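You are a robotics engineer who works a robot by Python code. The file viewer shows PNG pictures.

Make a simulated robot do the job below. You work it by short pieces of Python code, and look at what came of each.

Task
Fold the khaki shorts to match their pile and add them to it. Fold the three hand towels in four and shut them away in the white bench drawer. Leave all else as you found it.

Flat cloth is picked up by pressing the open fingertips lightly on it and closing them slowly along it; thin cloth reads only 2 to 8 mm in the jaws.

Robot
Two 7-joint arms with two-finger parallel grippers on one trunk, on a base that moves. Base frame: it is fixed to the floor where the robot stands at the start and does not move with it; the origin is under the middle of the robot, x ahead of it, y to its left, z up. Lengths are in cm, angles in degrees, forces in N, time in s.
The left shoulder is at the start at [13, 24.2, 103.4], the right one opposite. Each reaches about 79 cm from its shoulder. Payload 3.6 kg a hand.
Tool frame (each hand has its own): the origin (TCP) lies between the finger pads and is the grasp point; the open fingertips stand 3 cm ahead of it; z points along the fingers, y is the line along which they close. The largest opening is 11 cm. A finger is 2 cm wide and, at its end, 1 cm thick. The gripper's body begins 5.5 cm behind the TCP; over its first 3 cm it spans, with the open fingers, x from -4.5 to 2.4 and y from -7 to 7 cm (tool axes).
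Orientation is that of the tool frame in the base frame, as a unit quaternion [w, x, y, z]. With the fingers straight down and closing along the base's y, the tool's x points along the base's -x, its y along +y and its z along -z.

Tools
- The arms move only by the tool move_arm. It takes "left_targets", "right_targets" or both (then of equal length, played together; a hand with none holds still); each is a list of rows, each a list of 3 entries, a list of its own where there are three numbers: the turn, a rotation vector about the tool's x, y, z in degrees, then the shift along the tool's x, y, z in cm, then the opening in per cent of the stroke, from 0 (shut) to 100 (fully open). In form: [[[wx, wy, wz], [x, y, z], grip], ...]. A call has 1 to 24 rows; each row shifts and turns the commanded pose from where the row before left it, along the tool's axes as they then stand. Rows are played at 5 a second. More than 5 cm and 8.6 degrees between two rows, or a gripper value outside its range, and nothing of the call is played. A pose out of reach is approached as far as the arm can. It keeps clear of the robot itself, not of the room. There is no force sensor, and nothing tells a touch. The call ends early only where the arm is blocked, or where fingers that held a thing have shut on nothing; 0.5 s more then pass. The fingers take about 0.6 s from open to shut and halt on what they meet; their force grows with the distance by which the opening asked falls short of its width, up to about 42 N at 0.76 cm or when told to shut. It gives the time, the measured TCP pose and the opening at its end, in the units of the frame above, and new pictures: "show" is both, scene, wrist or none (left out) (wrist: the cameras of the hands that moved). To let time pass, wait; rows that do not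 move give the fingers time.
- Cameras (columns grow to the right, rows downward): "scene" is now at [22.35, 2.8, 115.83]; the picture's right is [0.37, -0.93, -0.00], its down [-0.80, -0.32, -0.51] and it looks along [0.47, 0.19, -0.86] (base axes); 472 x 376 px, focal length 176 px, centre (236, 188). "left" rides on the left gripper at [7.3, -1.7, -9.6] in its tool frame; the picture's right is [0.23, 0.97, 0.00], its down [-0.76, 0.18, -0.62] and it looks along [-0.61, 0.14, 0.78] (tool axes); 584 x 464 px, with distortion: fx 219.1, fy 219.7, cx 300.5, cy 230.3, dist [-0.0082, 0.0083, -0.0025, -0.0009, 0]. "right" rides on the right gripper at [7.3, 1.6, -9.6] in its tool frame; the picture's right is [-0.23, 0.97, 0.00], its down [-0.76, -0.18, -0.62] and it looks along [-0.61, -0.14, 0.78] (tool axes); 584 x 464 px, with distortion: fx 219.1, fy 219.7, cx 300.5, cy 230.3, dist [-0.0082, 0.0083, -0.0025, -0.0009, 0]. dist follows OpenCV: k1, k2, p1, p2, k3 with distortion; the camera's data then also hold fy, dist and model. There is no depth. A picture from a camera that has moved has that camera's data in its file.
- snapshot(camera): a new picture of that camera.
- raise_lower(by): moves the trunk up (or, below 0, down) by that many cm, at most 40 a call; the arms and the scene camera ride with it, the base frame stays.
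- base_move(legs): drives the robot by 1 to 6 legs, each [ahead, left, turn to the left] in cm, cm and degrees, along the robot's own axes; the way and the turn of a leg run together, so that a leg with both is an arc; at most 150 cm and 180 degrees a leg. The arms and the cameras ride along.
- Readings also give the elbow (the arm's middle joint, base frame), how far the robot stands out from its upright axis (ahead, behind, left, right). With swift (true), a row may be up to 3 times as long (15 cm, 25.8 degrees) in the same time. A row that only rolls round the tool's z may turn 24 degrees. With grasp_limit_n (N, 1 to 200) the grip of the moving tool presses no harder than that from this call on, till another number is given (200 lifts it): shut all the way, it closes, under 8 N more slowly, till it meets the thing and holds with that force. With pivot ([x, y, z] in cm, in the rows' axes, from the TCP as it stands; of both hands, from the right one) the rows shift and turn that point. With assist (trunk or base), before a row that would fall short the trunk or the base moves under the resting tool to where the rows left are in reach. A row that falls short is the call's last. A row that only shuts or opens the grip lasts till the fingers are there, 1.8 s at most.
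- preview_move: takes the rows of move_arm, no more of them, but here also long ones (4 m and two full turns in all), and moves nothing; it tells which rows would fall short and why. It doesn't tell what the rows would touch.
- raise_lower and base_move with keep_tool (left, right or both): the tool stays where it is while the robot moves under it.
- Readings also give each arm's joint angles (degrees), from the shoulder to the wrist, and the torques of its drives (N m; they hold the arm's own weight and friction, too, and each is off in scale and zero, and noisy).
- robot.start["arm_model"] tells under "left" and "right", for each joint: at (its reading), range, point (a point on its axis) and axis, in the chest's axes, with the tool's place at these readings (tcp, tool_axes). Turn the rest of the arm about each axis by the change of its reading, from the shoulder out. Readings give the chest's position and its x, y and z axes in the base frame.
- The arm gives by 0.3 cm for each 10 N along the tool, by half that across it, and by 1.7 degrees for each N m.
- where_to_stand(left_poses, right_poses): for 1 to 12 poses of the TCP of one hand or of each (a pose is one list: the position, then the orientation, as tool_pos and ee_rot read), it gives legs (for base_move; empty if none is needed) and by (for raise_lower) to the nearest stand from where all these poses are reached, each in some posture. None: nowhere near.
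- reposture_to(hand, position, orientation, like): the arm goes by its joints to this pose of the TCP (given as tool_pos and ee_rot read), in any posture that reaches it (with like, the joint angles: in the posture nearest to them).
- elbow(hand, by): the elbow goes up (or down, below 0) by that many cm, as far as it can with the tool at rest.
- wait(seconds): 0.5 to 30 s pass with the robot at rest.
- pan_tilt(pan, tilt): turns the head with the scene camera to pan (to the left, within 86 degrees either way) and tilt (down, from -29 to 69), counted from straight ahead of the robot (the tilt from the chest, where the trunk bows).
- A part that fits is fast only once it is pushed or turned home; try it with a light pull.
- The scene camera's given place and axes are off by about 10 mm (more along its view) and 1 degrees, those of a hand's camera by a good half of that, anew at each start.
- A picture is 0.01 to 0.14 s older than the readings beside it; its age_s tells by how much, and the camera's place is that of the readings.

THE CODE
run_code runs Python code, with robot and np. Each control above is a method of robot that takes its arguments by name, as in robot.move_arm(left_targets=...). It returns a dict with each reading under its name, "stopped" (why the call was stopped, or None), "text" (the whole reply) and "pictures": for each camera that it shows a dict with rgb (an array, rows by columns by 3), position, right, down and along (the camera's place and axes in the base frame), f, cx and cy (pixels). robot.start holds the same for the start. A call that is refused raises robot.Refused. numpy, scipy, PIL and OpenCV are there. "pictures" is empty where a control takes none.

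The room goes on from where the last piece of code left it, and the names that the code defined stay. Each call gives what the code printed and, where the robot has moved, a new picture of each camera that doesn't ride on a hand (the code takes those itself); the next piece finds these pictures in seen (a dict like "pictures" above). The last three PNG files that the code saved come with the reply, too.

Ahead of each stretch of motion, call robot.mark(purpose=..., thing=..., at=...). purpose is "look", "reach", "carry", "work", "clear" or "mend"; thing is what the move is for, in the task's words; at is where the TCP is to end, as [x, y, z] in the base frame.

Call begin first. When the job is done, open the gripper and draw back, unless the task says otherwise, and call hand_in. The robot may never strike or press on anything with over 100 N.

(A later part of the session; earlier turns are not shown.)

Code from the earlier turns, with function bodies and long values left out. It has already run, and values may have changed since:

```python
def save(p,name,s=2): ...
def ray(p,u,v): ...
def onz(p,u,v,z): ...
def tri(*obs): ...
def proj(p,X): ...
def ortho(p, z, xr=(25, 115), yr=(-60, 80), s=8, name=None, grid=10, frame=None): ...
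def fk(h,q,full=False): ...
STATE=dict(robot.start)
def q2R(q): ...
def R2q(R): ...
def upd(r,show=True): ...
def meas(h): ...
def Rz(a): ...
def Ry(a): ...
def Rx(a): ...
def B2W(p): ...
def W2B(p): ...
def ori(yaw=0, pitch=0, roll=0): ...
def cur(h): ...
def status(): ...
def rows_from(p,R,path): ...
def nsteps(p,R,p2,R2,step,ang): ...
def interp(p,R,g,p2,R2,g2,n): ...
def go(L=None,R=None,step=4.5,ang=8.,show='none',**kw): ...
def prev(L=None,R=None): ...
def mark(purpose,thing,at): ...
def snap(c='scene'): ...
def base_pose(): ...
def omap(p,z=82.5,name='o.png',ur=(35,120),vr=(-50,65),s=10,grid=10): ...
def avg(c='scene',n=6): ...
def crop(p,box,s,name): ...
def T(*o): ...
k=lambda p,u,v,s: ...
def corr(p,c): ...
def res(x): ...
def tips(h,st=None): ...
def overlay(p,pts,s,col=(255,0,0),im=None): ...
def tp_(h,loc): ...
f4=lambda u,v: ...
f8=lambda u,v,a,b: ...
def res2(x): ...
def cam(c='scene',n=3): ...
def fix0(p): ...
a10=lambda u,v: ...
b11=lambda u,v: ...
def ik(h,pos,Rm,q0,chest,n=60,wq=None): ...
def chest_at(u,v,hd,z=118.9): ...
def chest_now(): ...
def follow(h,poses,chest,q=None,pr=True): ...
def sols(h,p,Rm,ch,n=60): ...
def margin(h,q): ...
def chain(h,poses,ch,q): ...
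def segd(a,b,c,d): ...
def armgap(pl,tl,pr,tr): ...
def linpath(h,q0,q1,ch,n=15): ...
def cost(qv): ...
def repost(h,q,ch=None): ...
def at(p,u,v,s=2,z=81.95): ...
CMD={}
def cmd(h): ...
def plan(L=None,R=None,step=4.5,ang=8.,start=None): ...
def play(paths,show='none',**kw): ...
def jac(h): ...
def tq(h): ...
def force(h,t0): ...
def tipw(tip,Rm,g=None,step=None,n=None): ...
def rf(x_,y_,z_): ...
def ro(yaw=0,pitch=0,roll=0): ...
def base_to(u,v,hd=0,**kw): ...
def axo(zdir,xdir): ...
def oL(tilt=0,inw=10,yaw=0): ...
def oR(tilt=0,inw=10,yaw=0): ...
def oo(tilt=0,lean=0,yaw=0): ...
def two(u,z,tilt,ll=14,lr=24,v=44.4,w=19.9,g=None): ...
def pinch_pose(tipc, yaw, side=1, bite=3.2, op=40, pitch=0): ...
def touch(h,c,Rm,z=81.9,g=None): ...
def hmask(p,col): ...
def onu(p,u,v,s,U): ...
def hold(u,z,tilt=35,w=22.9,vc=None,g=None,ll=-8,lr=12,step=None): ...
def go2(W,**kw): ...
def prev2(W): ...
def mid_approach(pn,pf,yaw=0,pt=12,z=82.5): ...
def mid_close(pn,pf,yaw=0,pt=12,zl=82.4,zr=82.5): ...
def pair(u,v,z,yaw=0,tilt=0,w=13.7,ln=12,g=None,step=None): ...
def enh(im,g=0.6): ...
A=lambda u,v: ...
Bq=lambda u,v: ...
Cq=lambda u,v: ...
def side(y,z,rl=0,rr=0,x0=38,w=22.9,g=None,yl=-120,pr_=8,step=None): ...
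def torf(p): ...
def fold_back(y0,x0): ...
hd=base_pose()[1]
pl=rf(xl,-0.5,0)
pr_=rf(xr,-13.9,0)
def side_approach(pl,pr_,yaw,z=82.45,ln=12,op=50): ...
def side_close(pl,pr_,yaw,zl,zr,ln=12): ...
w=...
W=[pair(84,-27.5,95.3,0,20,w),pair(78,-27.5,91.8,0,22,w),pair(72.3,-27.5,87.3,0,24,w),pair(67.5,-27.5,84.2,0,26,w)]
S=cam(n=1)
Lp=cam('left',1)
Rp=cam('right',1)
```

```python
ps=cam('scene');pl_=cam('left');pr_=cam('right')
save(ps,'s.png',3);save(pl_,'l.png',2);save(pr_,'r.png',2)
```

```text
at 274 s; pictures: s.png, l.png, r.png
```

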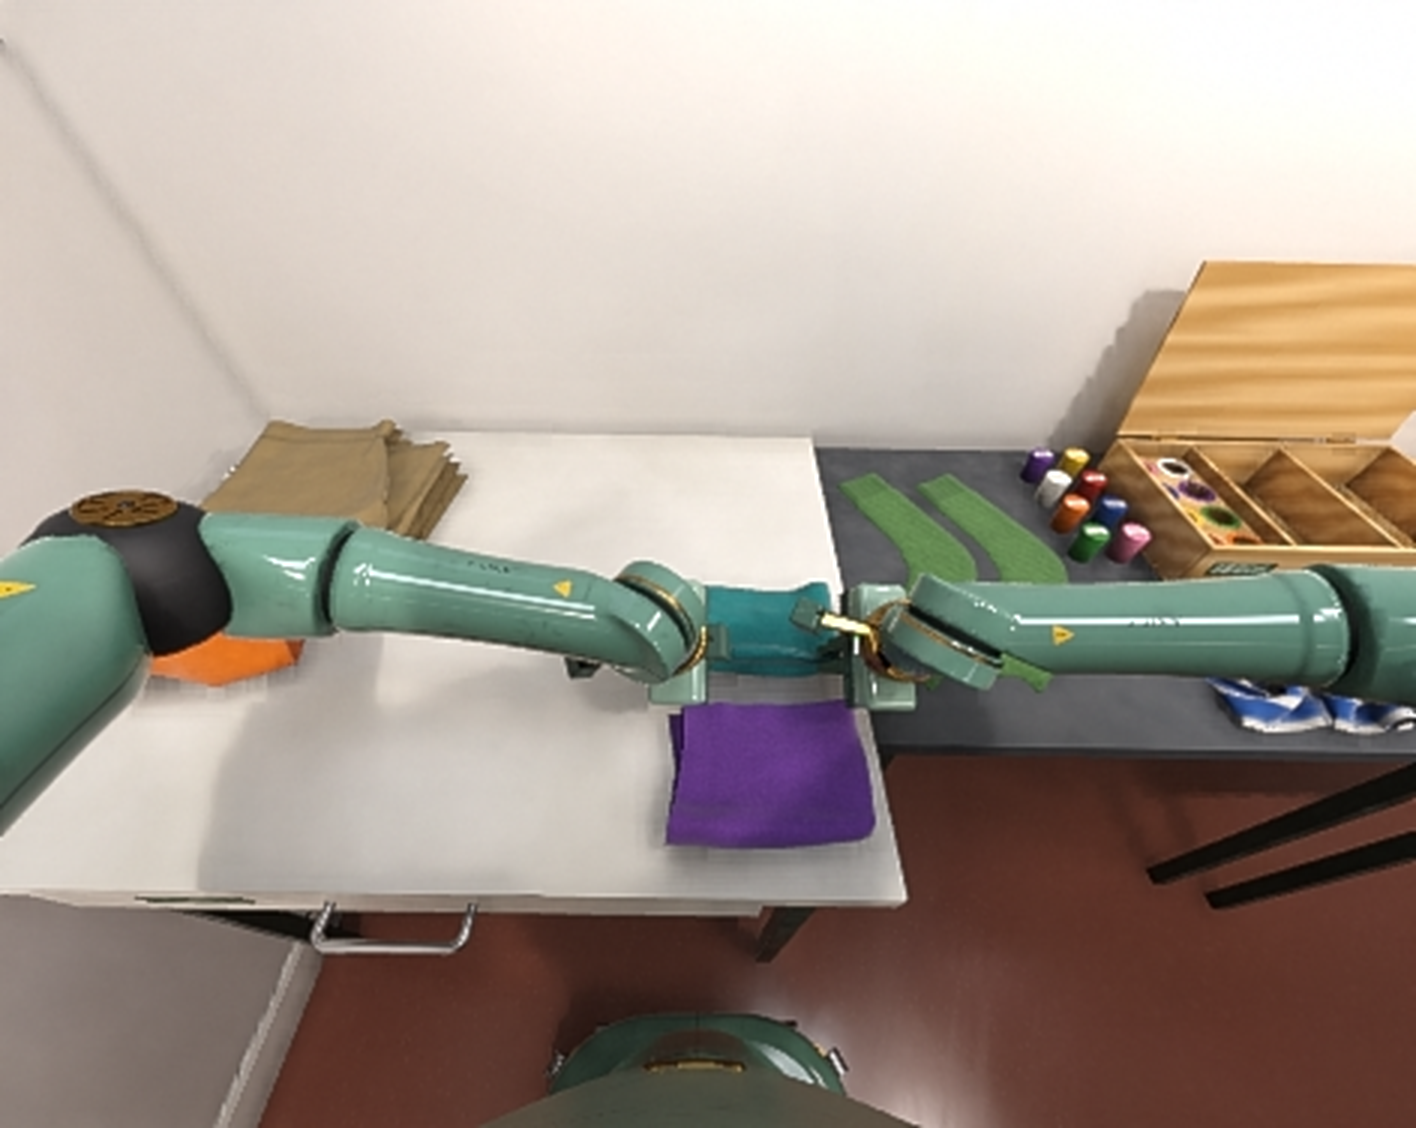

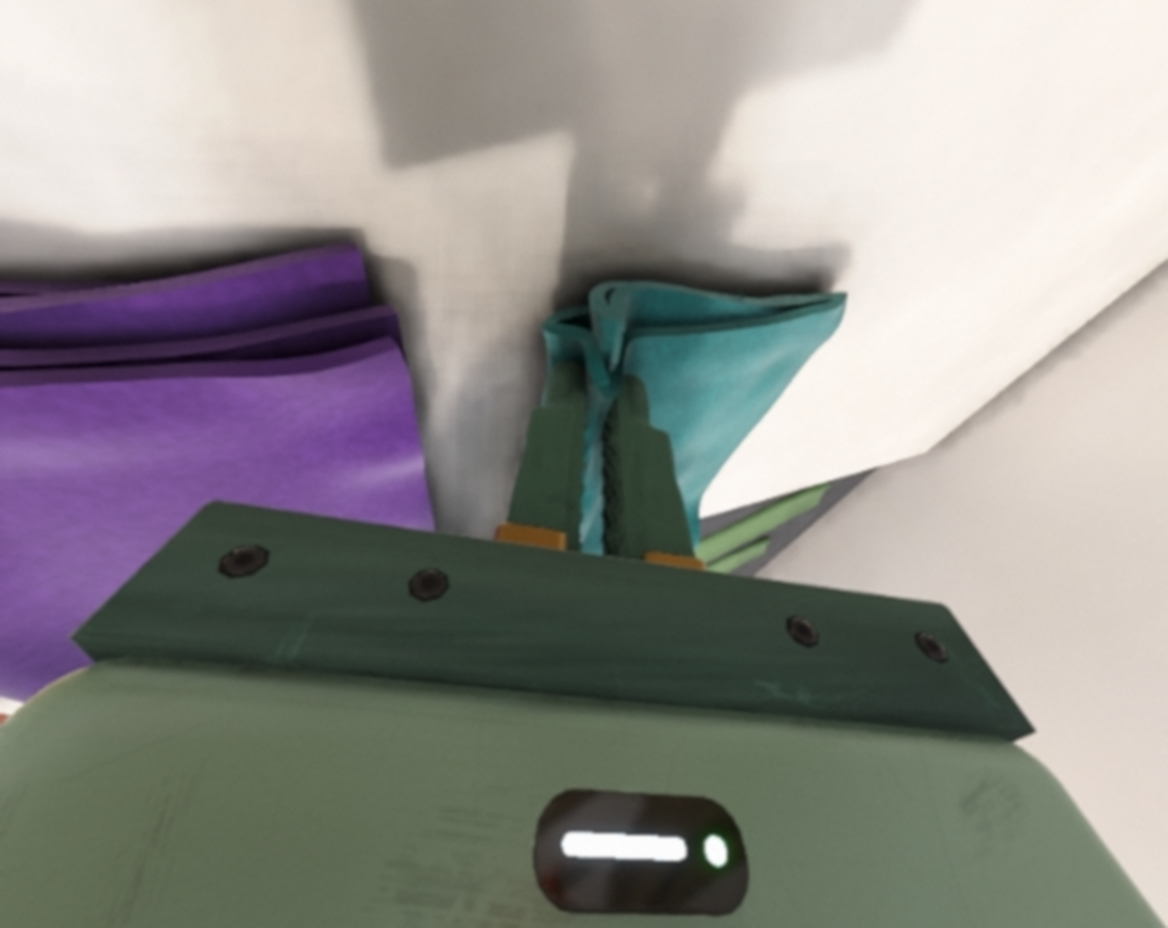

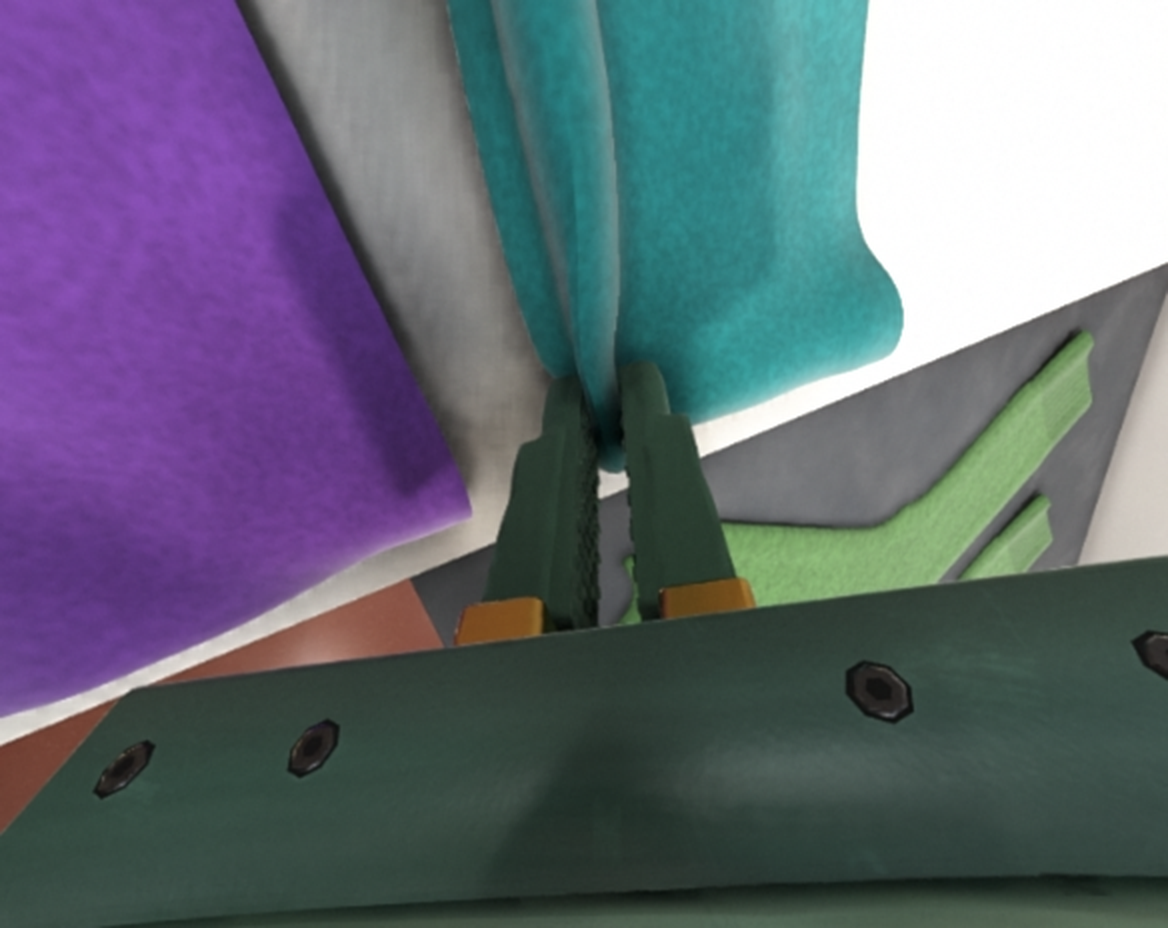

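```python
mark('clear','teal hand towel',(64,-27,100))
l,r_=pair(67.3,-27.5,88,0,20,13.4)
W=[((None,None,32,None,3),(None,None,32,None,3)),(l,r_),(tipw((62,-10,98),oo(10,-5),40),tipw((60,-36,98),oo(10,5),40))]
if prev2(W): go2(W)
status()
ps=cam('scene');pl_=cam('left');pr_=cam('right')
save(ps,'s.png',3);save(pl_,'l.png',2);save(pr_,'r.png',2)
```

```text
every row is in reach
left p [ 61.42  -9.73 100.97] z [ 0.18 -0.08 -0.98] y [ 0.98 -0.    0.18] w 4.4 q [106.1, 35.7, -101.9, 121.1, 108.9, -89.0, 21.7] elb [ 52.1   19.84 124.2 ]
right p [ 59.43 -36.34 100.93] z [ 0.17  0.09 -0.98] y [ 0.98 -0.    0.17] w 4.4 q [107.3, 48.0, -103.5, 129.6, -124.4, 89.0, -33.4] elb [ 48.83 -65.65 123.99]
base [ 19.11 -20.68] 0.6 chest [ 23.76 -20.43 120.92] out [47.0, 31.0, 47.0, 53.0] t 276.4
at 276 s; pictures: scene, s.png, l.png, r.png
```

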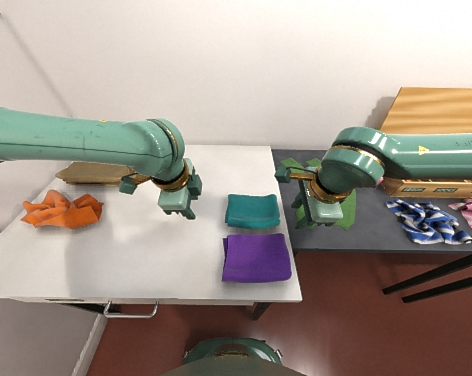

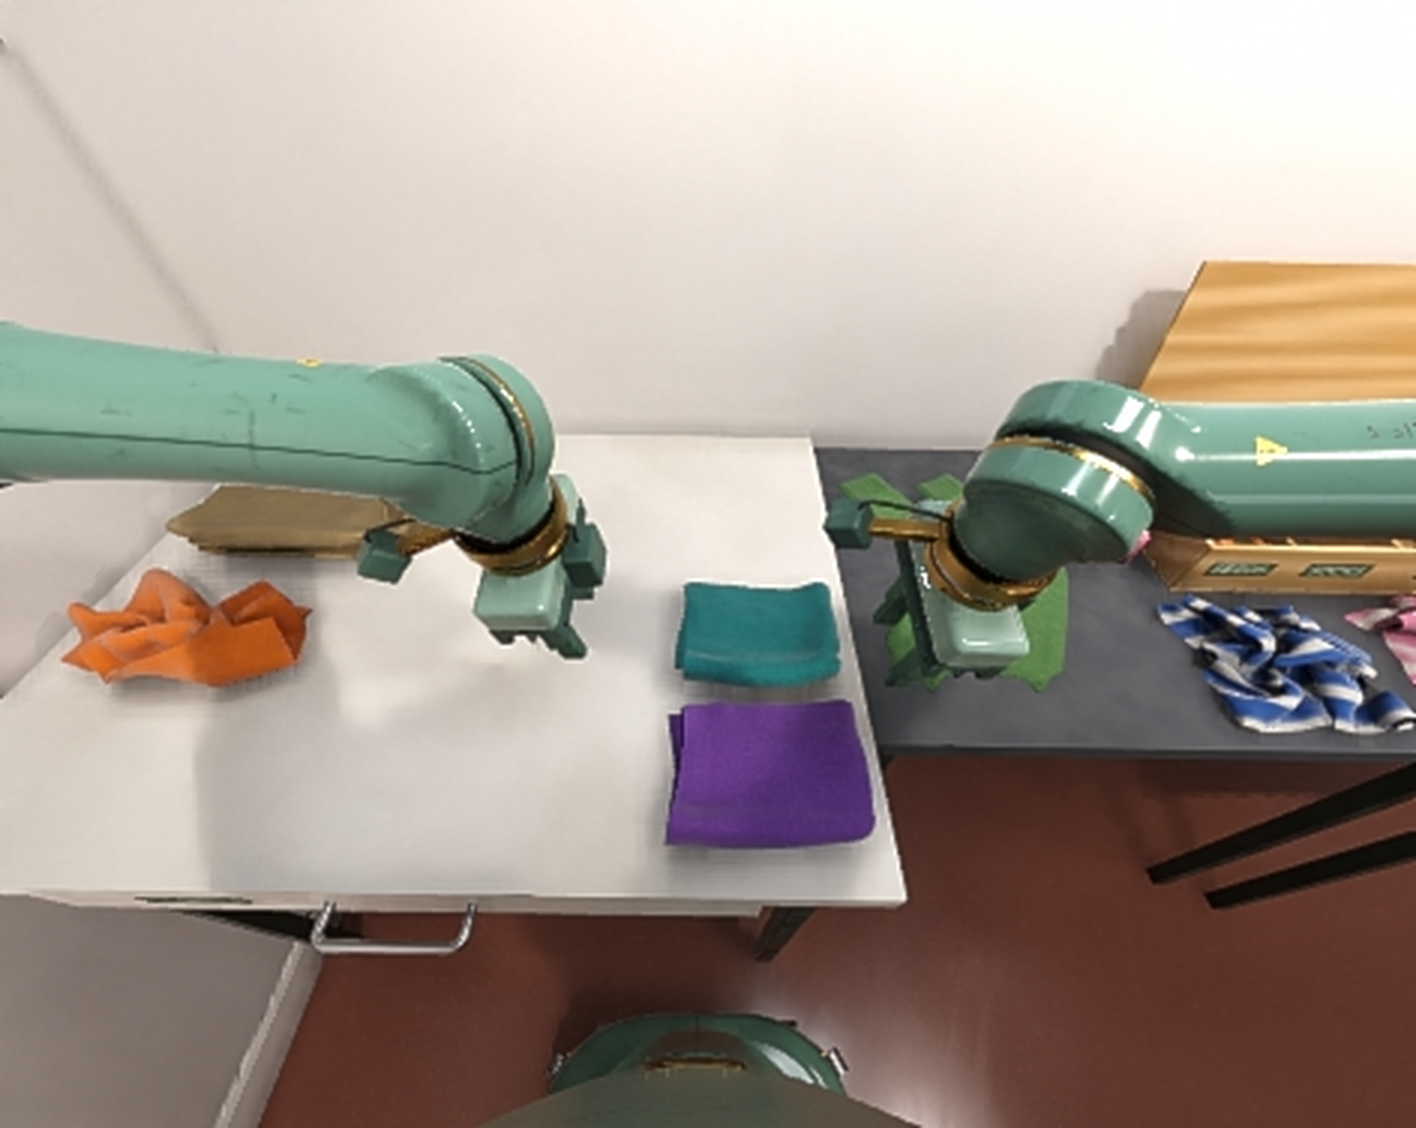

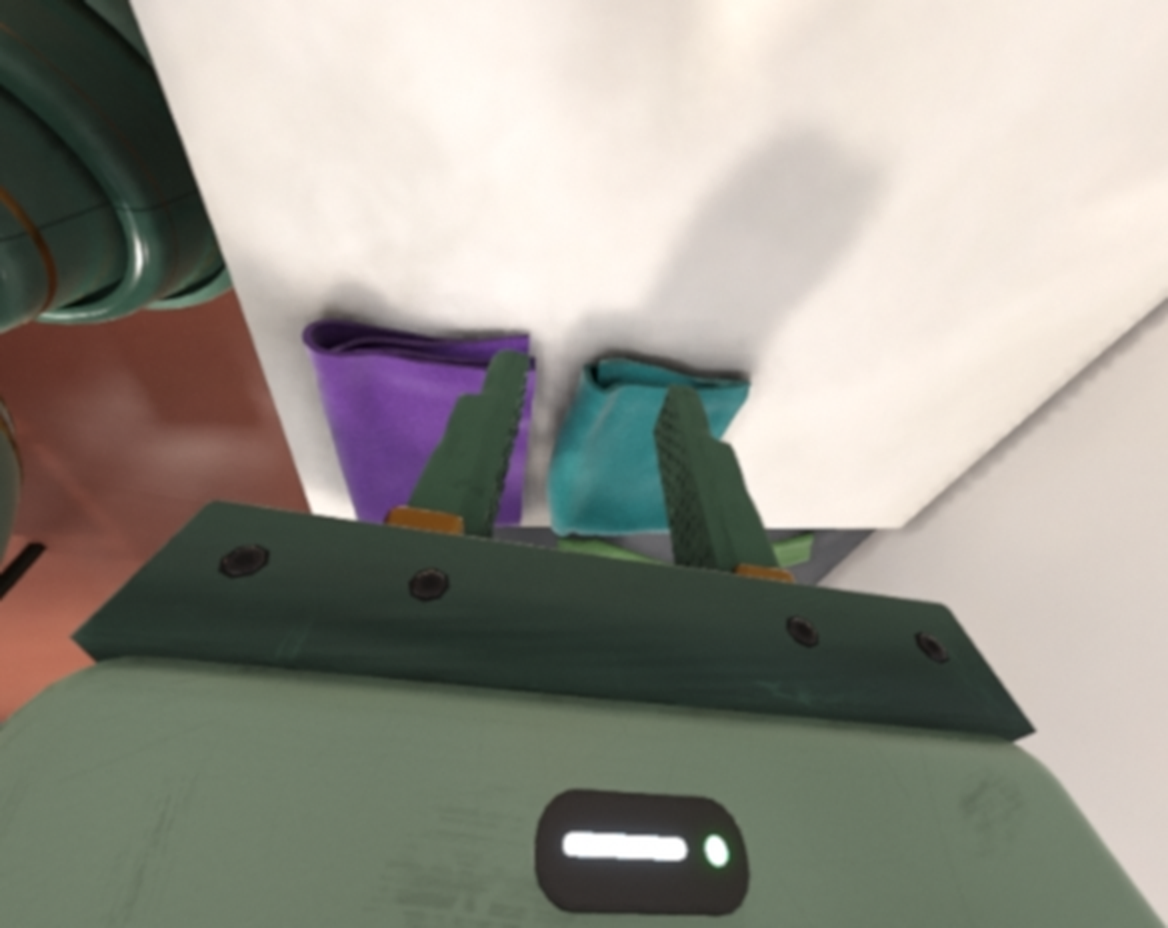

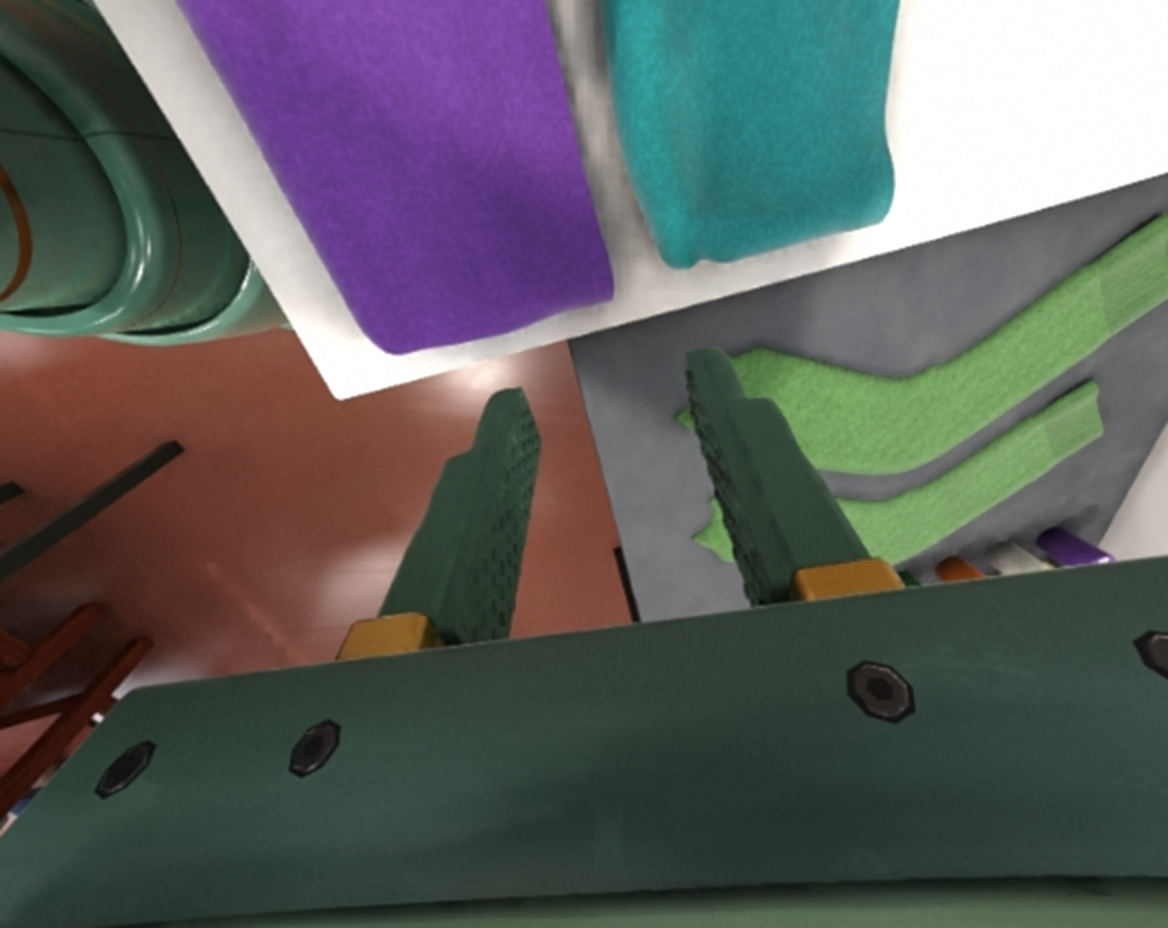

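```python
ps0=cam('scene',6)
enh(crop(ps0,(10,175,120,240),12,'c1.png'),0.8).save('c1.png')
omap(ps0,82.3,'o.png',(45,100),(-45,60),12,5)
```

```text
at 276 s; pictures: c1.png, o.png
```

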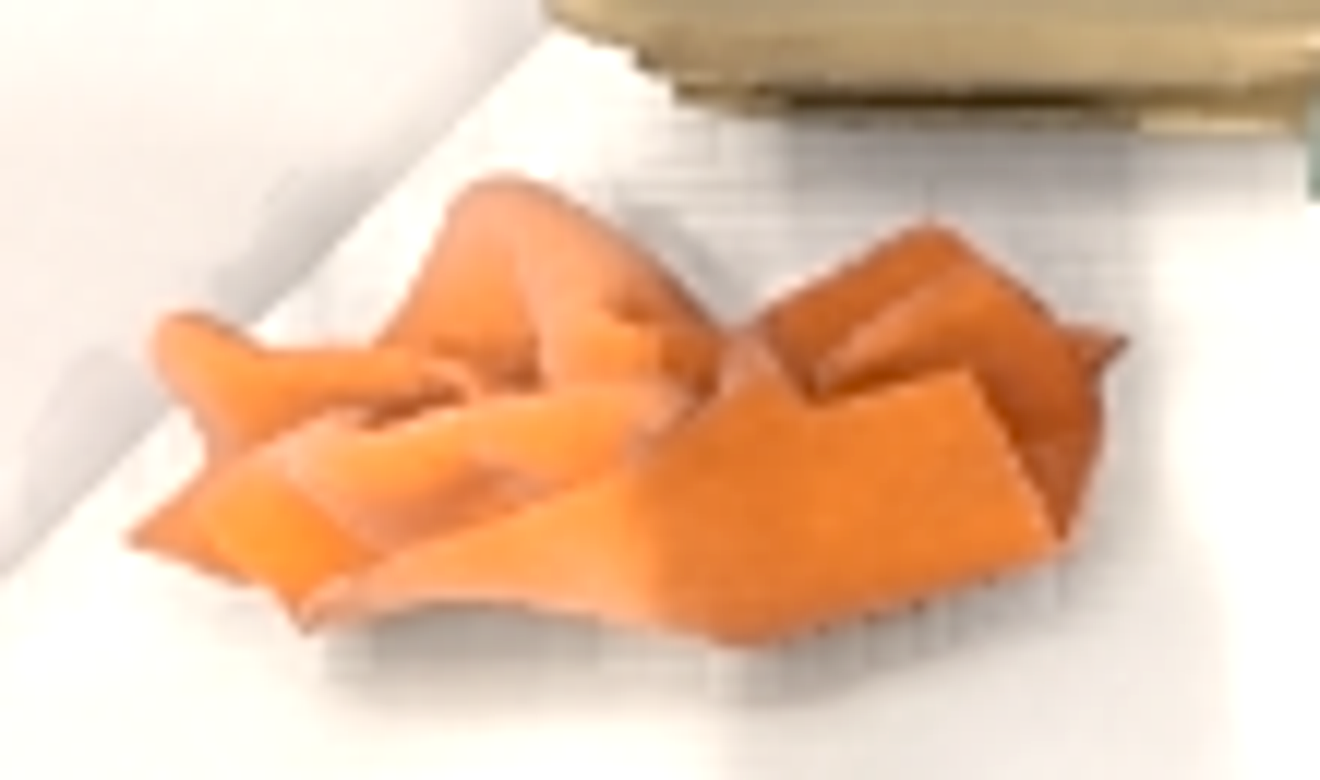

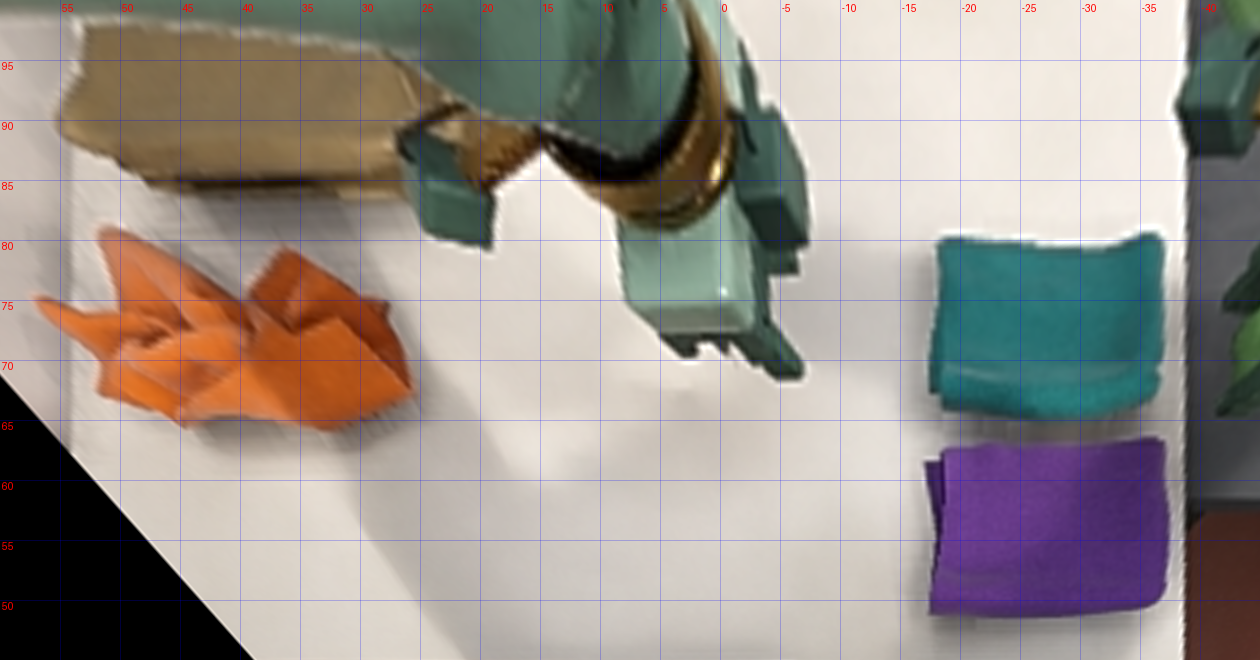

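```python
mark('reach','orange hand towel',(50,22,101))
r=base_to(18,-8,30)
print(r['stopped']);status()
ps1=cam('scene',6);pl1=cam('left')
save(ps1,'s.png',3);save(pl1,'l.png',2)
omap(ps1,82.3,'o.png',(45,100),(-10,60),16,5)
```

```text
None
left p [ 49.52  22.61 100.99] z [ 0.2   0.01 -0.98] y [0.86 0.48 0.18] w 4.4 q [106.1, 35.6, -101.9, 121.1, 108.9, -89.1, 21.8] elb [ 26.94  43.83 124.21]
right p [ 60.79  -1.55 100.96] z [ 0.11  0.16 -0.98] y [0.86 0.48 0.17] w 4.4 q [107.3, 48.0, -103.5, 129.6, -124.4, 89.0, -33.3] elb [ 65.96 -32.34 123.98]
base [18.25 -7.56] 29.7 chest [ 21.91  -5.16 120.94] out [47.0, 31.0, 47.0, 52.0] t 278.5
at 279 s; pictures: scene, s.png, l.png, o.png
```

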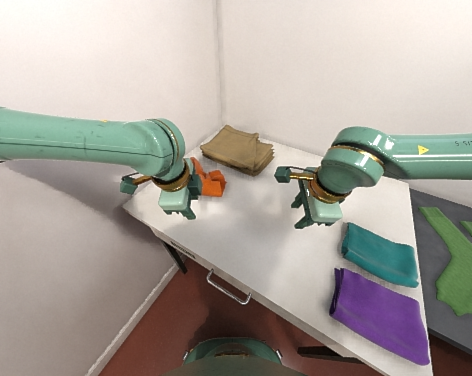

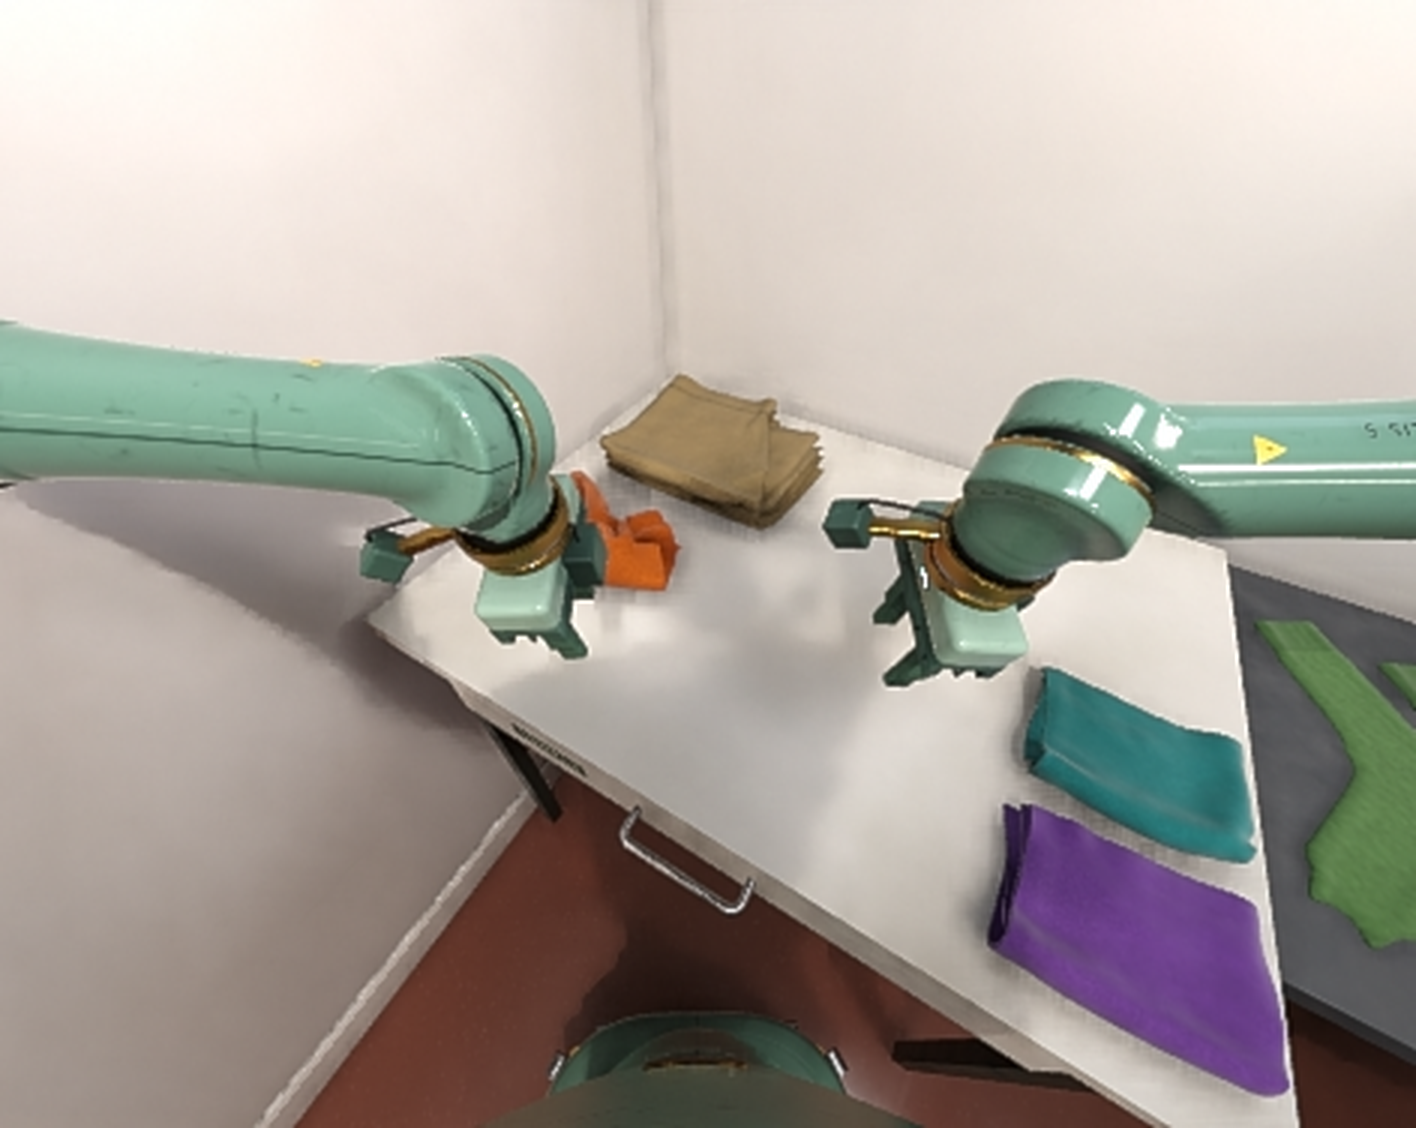

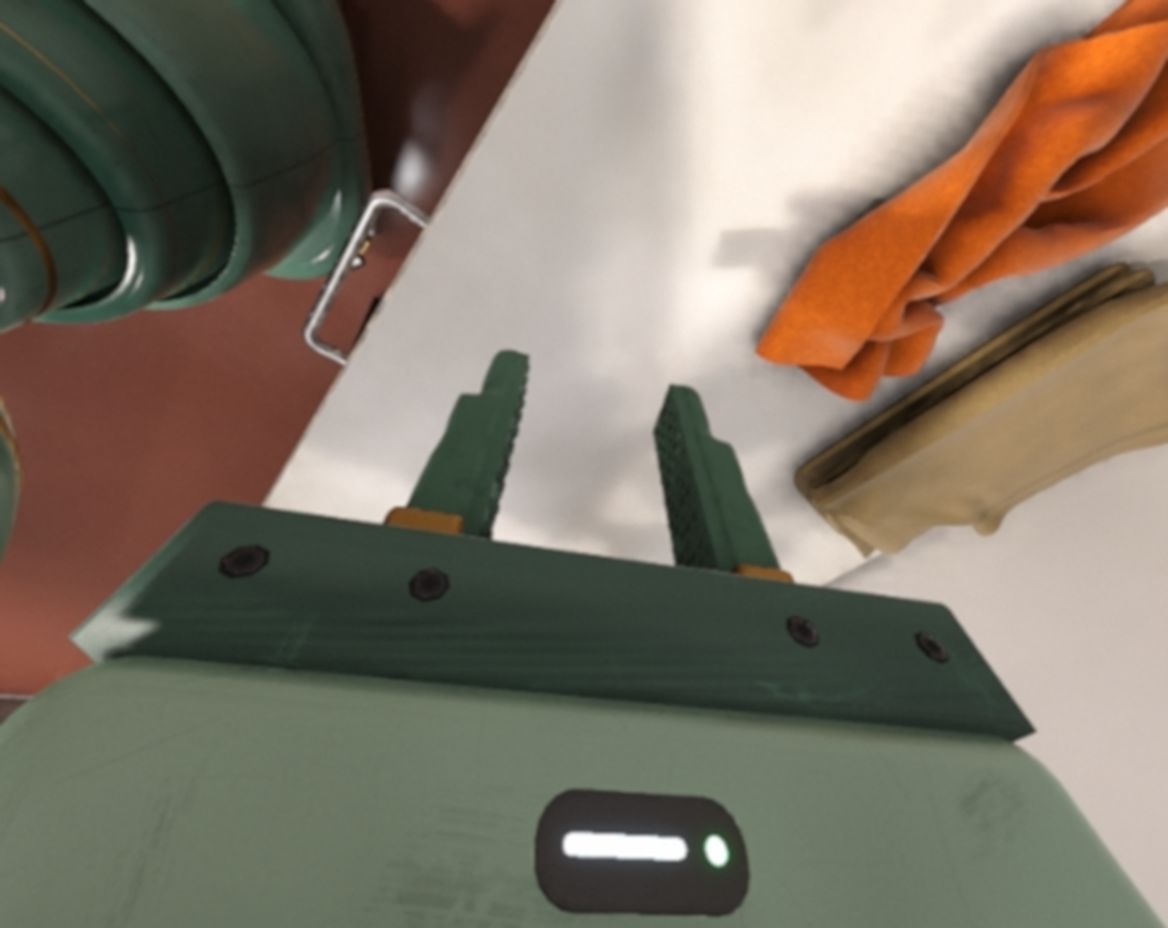

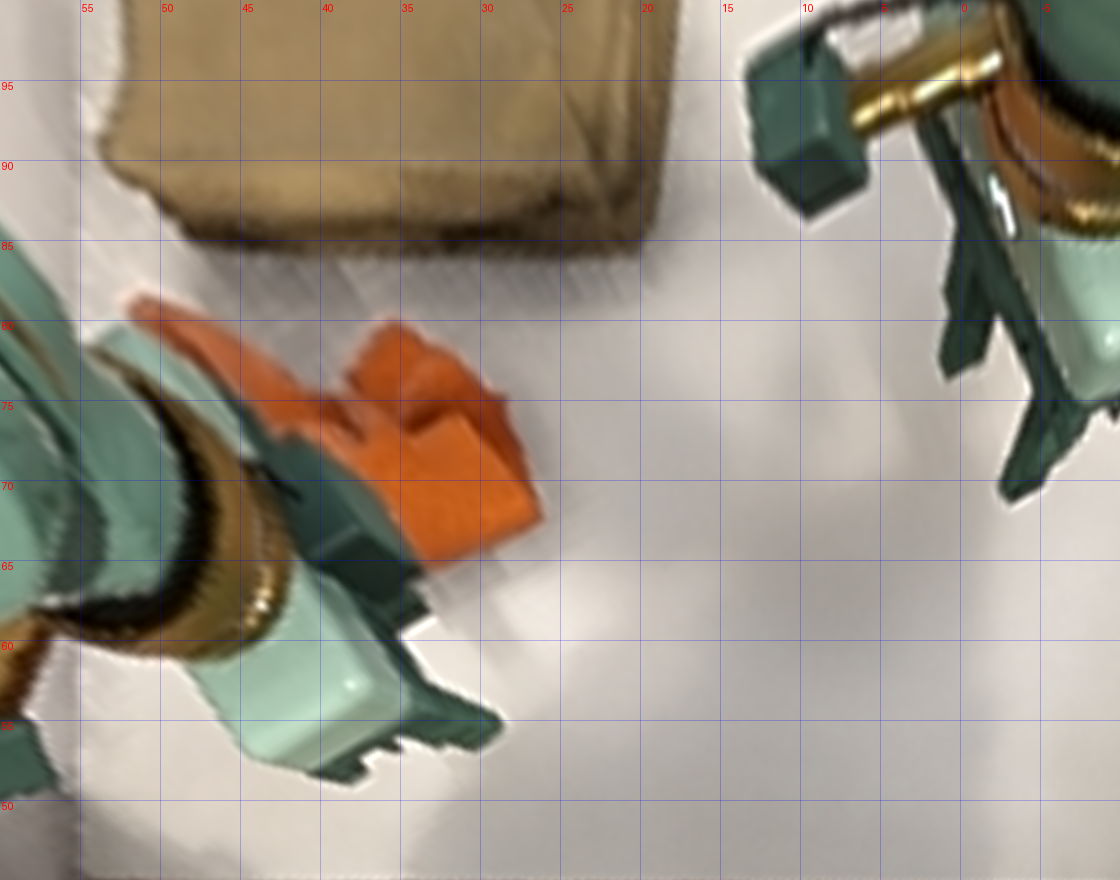

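```python
pr1=cam('right');save(pr1,'r.png',2)
enh(crop(pl1,(360,80,520,220),8,'c1.png'),0.8).save('c1.png')
enh(crop(ps1,(185,150,240,205),18,'c2.png'),0.8).save('c2.png')
kc=lambda p,box,s,u,v:(p,box[0]+(u+.5)/s-.5,box[1]+(v+.5)/s-.5)
b0=(10,175,120,240)
print('A',T(kc(ps0,b0,12,968,372),k(pl1,845,369,2),k(ps1,657,545,3)))
print('fold',T(kc(ps0,b0,12,1062,540),k(pl1,756,350,2),k(ps1,667,589,3)))
```

```text
A (array([71.48, 29.24, 85.27]), [0.28, 0.13, 0.35])
fold (array([67.39, 25.59, 82.56]), [0.09, 0.36, 0.27])
at 279 s; pictures: r.png, c1.png, c2.png
```

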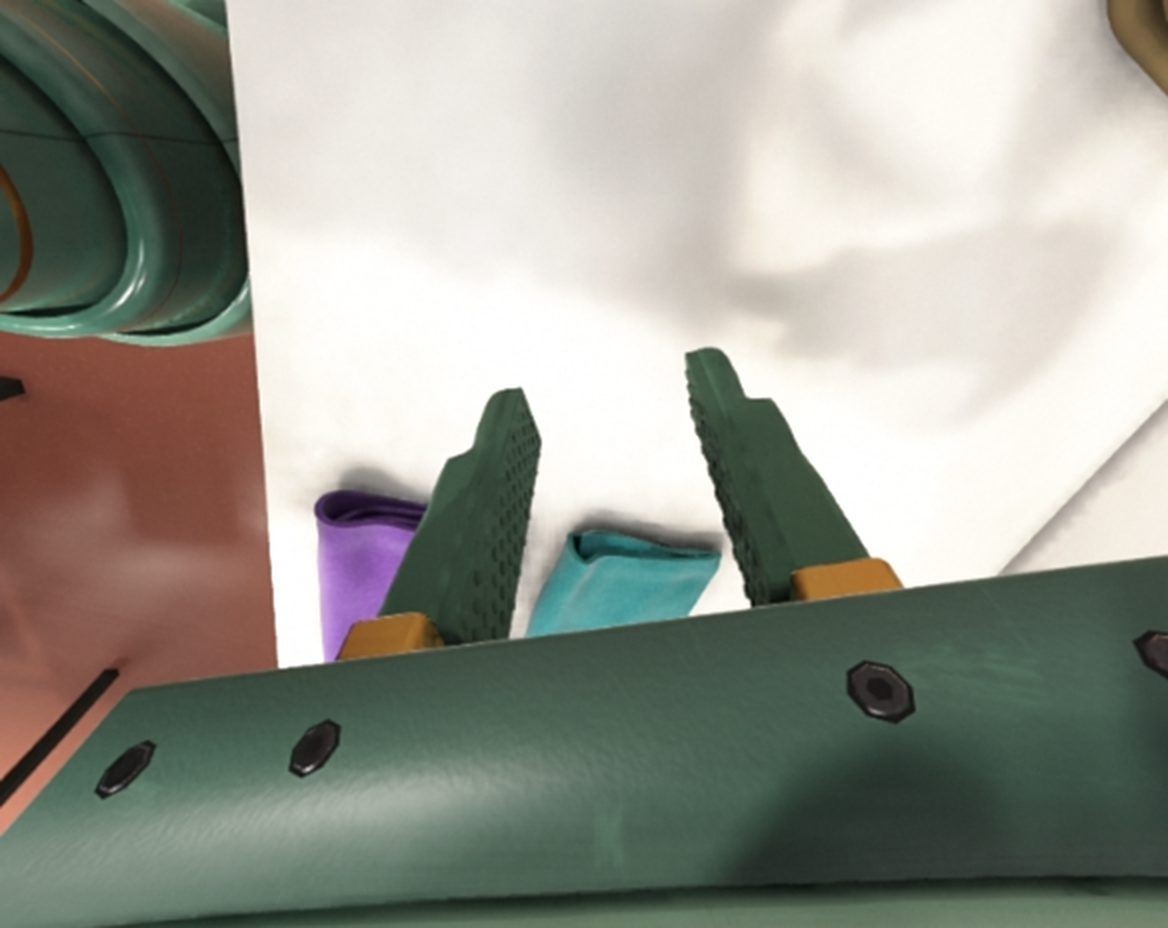

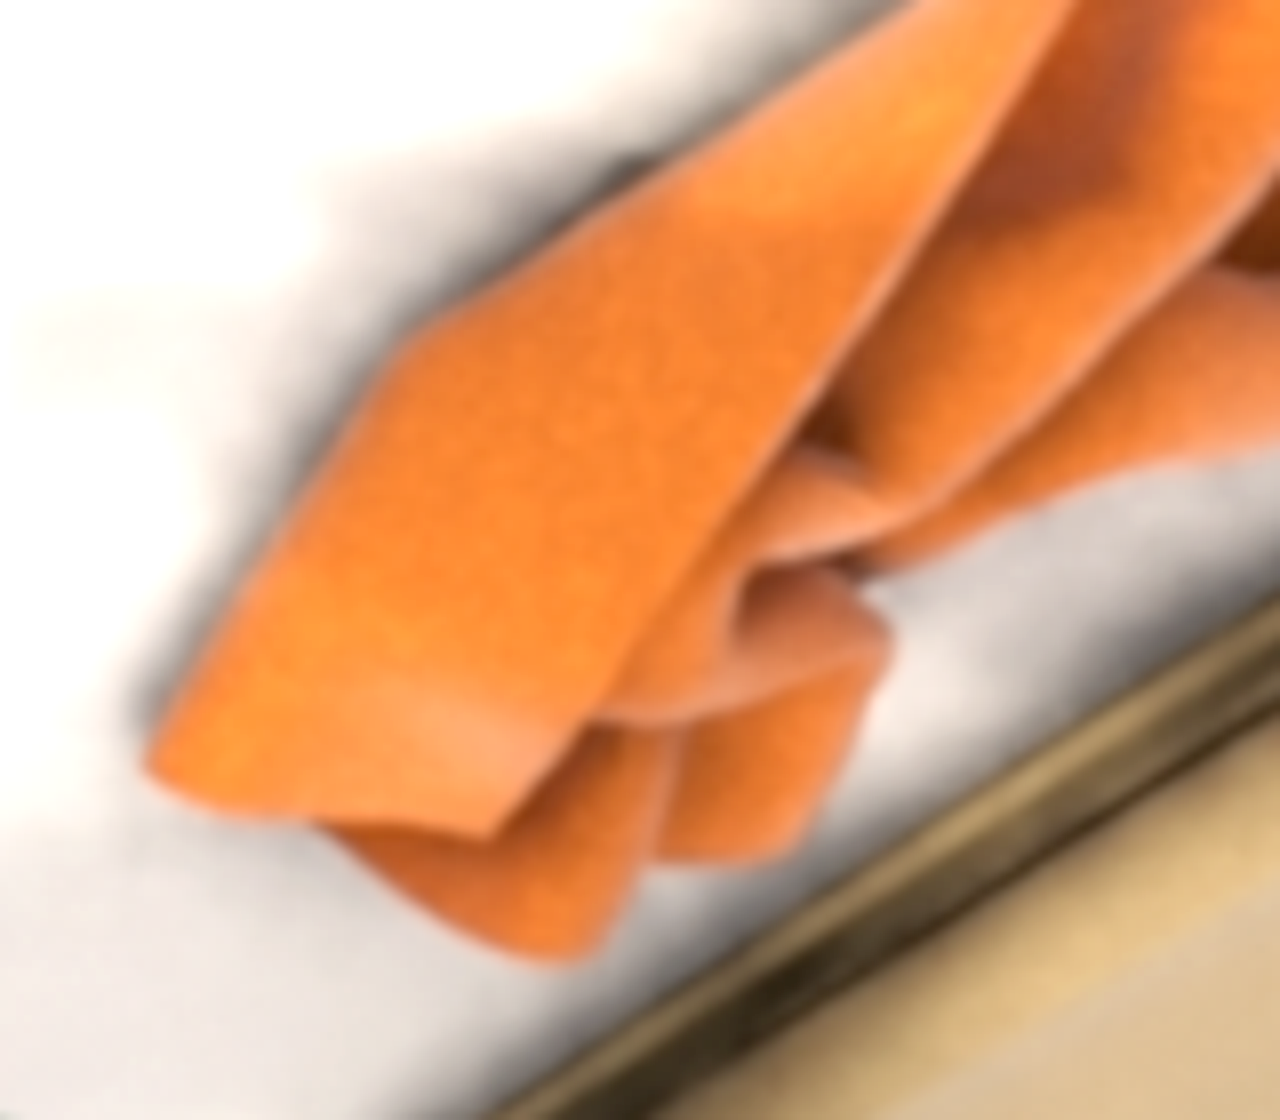

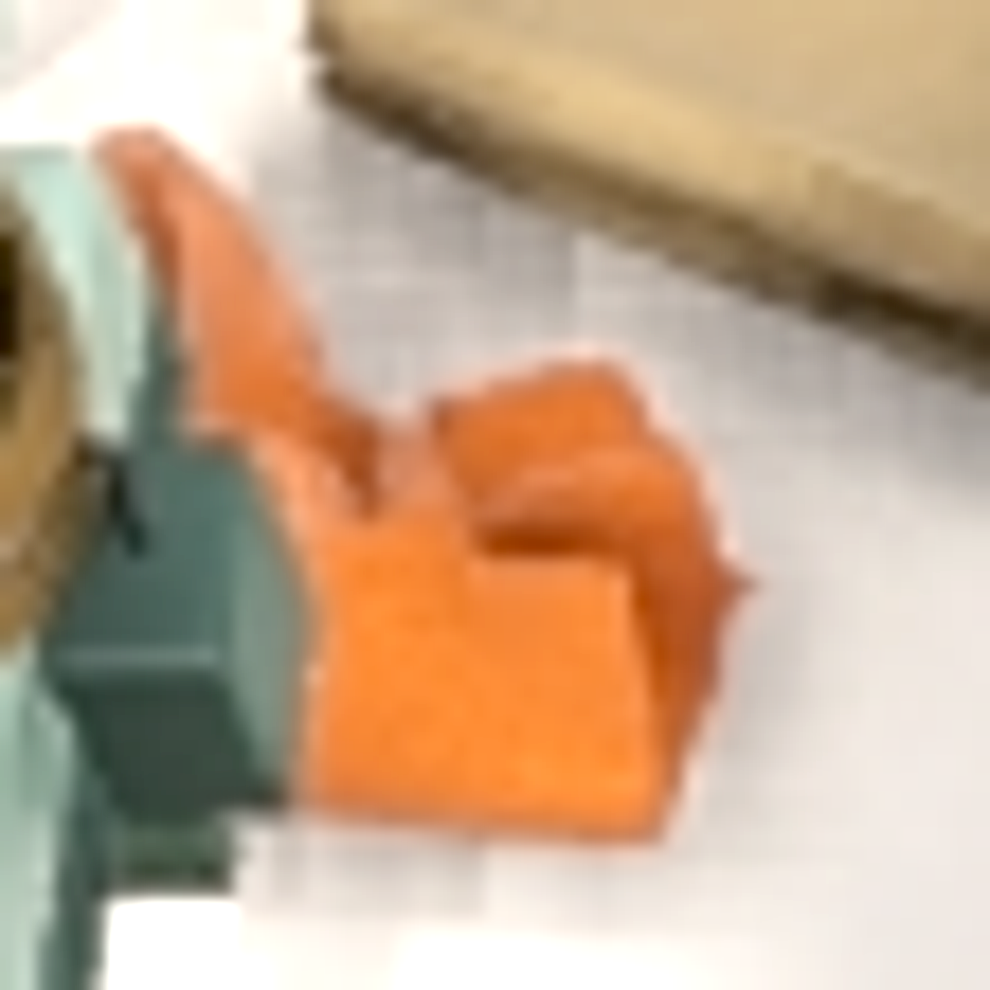

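```python
A=np.array([71.5,29.2,85.3])
for bp in [(18.25,-7.56,29.7),(22,-5,29.7),(22,-2,20)]:
  for z in (121,111,104):
    print(bp,z)
    for tl in (0,-15):
        follow('left',[tipw((70.5,29.4,83.8),oo(tl,0,0))[:2]],chest_at(*bp,z))
```

```text
(18.25, -7.56, 29.7) 121
left [70.5 29.4 86.8] err 2.1 [ 82. -15. -77.   4.  98. -91. -73.] elb [ 42.  21. 114.] sh-wr 60.2
left [71.28 29.4  86.7 ] err 6.8 [  83.  -16.  -74.    4.   97. -107.  -65.] elb [ 42.  21. 114.] sh-wr 60.2
(18.25, -7.56, 29.7) 111
left [70.5 29.4 86.8] err 0.0 [ 100.    6.  -93.   51.  121. -102.  -43.] elb [ 42.  34. 108.] sh-wr 56.6
left [71.28 29.4  86.7 ] err 2.4 [  97.  -18.  -56.    4.   92. -123.  -57.] elb [ 46.  23. 109.] sh-wr 60.2
(18.25, -7.56, 29.7) 104
left [70.5 29.4 86.8] err 0.0 [ 112.   11.  -93.   65.  130. -110.  -31.] elb [ 43.  38. 106.] sh-wr 53.9
left [71.28 29.4  86.7 ] err 0.0 [ 112.   -6.  -99.   30.  149. -131.  -36.] elb [ 47.  30. 105.] sh-wr 59.4
(22, -5, 29.7) 121
left [70.5 29.4 86.8] err 0.0 [ 83.   2. -96.  42. 112. -90. -51.] elb [ 43.  32. 113.] sh-wr 58.1
left [71.28 29.4  86.7 ] err 3.3 [  81.  -17.  -74.    4.  100. -109.  -63.] elb [ 46.  22. 114.] sh-wr 60.2
(22, -5, 29.7) 111
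left [70.5 29.4 86.8] err 0.0 [ 101.   13.  -95.   70.  121. -101.  -31.] elb [ 44.  40. 109.] sh-wr 52.5
left [71.28 29.4  86.7 ] err 0.0 [ 101.   -2. -100.   41.  140. -119.  -37.] elb [ 48.  33. 109.] sh-wr 58.2
(22, -5, 29.7) 104
left [70.5 29.4 86.8] err 0.0 [ 114.   17.  -94.   80.  130. -107.  -22.] elb [ 45.  43. 106.] sh-wr 49.8
left [71.28 29.4  86.7 ] err 0.0 [ 115.    5. -100.   58.  150. -124.  -24.] elb [ 48.  38. 107.] sh-wr 55.4
(22, -2, 20) 121
left [70.5 29.4 86.8] err 0.0 [ 85.  19. -99.  66. 111. -88. -36.] elb [ 45.  40. 114.] sh-wr 53.5
left [71.28 29.4  86.7 ] err 0.0 [  84.    3. -101.   33.  129. -106.  -46.] elb [ 49.  32. 113.] sh-wr 59.2
(22, -2, 20) 111
left [70.5 29.4 86.8] err 0.0 [103.  27. -98.  86. 120. -98. -21.] elb [ 47.  45. 110.] sh-wr 47.7
left [71.28 29.4  86.7 ] err 0.0 [ 104.   17. -102.   66.  140. -113.  -25.] elb [ 50.  41. 110.] sh-wr 53.4
(22, -2, 20) 104
left [70.5 29.4 86.8] err 0.0 [ 116.   31.  -96.   95.  130. -105.  -13.] elb [ 48.  47. 107.] sh-wr 44.8
left [71.28 29.4  86.7 ] err 0.0 [ 117.   21. -102.   77.  149. -118.  -15.] elb [ 51.  43. 108.] sh-wr 50.5
at 279 s; pictures: none, as the robot has not moved
```

```python
mark('reach','orange hand towel',(70.5,29.4,87))
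upd(robot.raise_lower(by=-10));CMD.clear()
OA=oo(-4,0,0)
Lw=[tipw((62,27,91),oo(3,0,12),45),tipw((70.5,29.6,88.5),OA,45)]
if 'every row' in prev(Lw)['text']: go(Lw)
status()
pl2=cam('left');ps2=cam('scene');save(pl2,'l.png',2);save(ps2,'s.png',3)
```

```text
every row is in reach
left p [70.81 29.61 91.34] z [-0.07 -0.01 -1.  ] y [ 1.   -0.   -0.07] w 4.99 q [103.7, -0.5, -92.8, 37.9, 131.1, -113.8, -44.1] elb [ 43.29  31.11 110.8 ]
right p [60.81 -1.61 90.99] z [ 0.11  0.16 -0.98] y [0.86 0.48 0.18] w 4.4 q [102.8, 50.5, -91.9, 137.0, -132.2, 99.9, -33.5] elb [ 68.88 -31.91 110.4 ]
base [18.25 -7.57] 29.7 chest [ 24.99  -3.48 110.96] out [71.0, 31.0, 30.0, 53.0] t 281.9
at 282 s; pictures: scene, l.png, s.png
```

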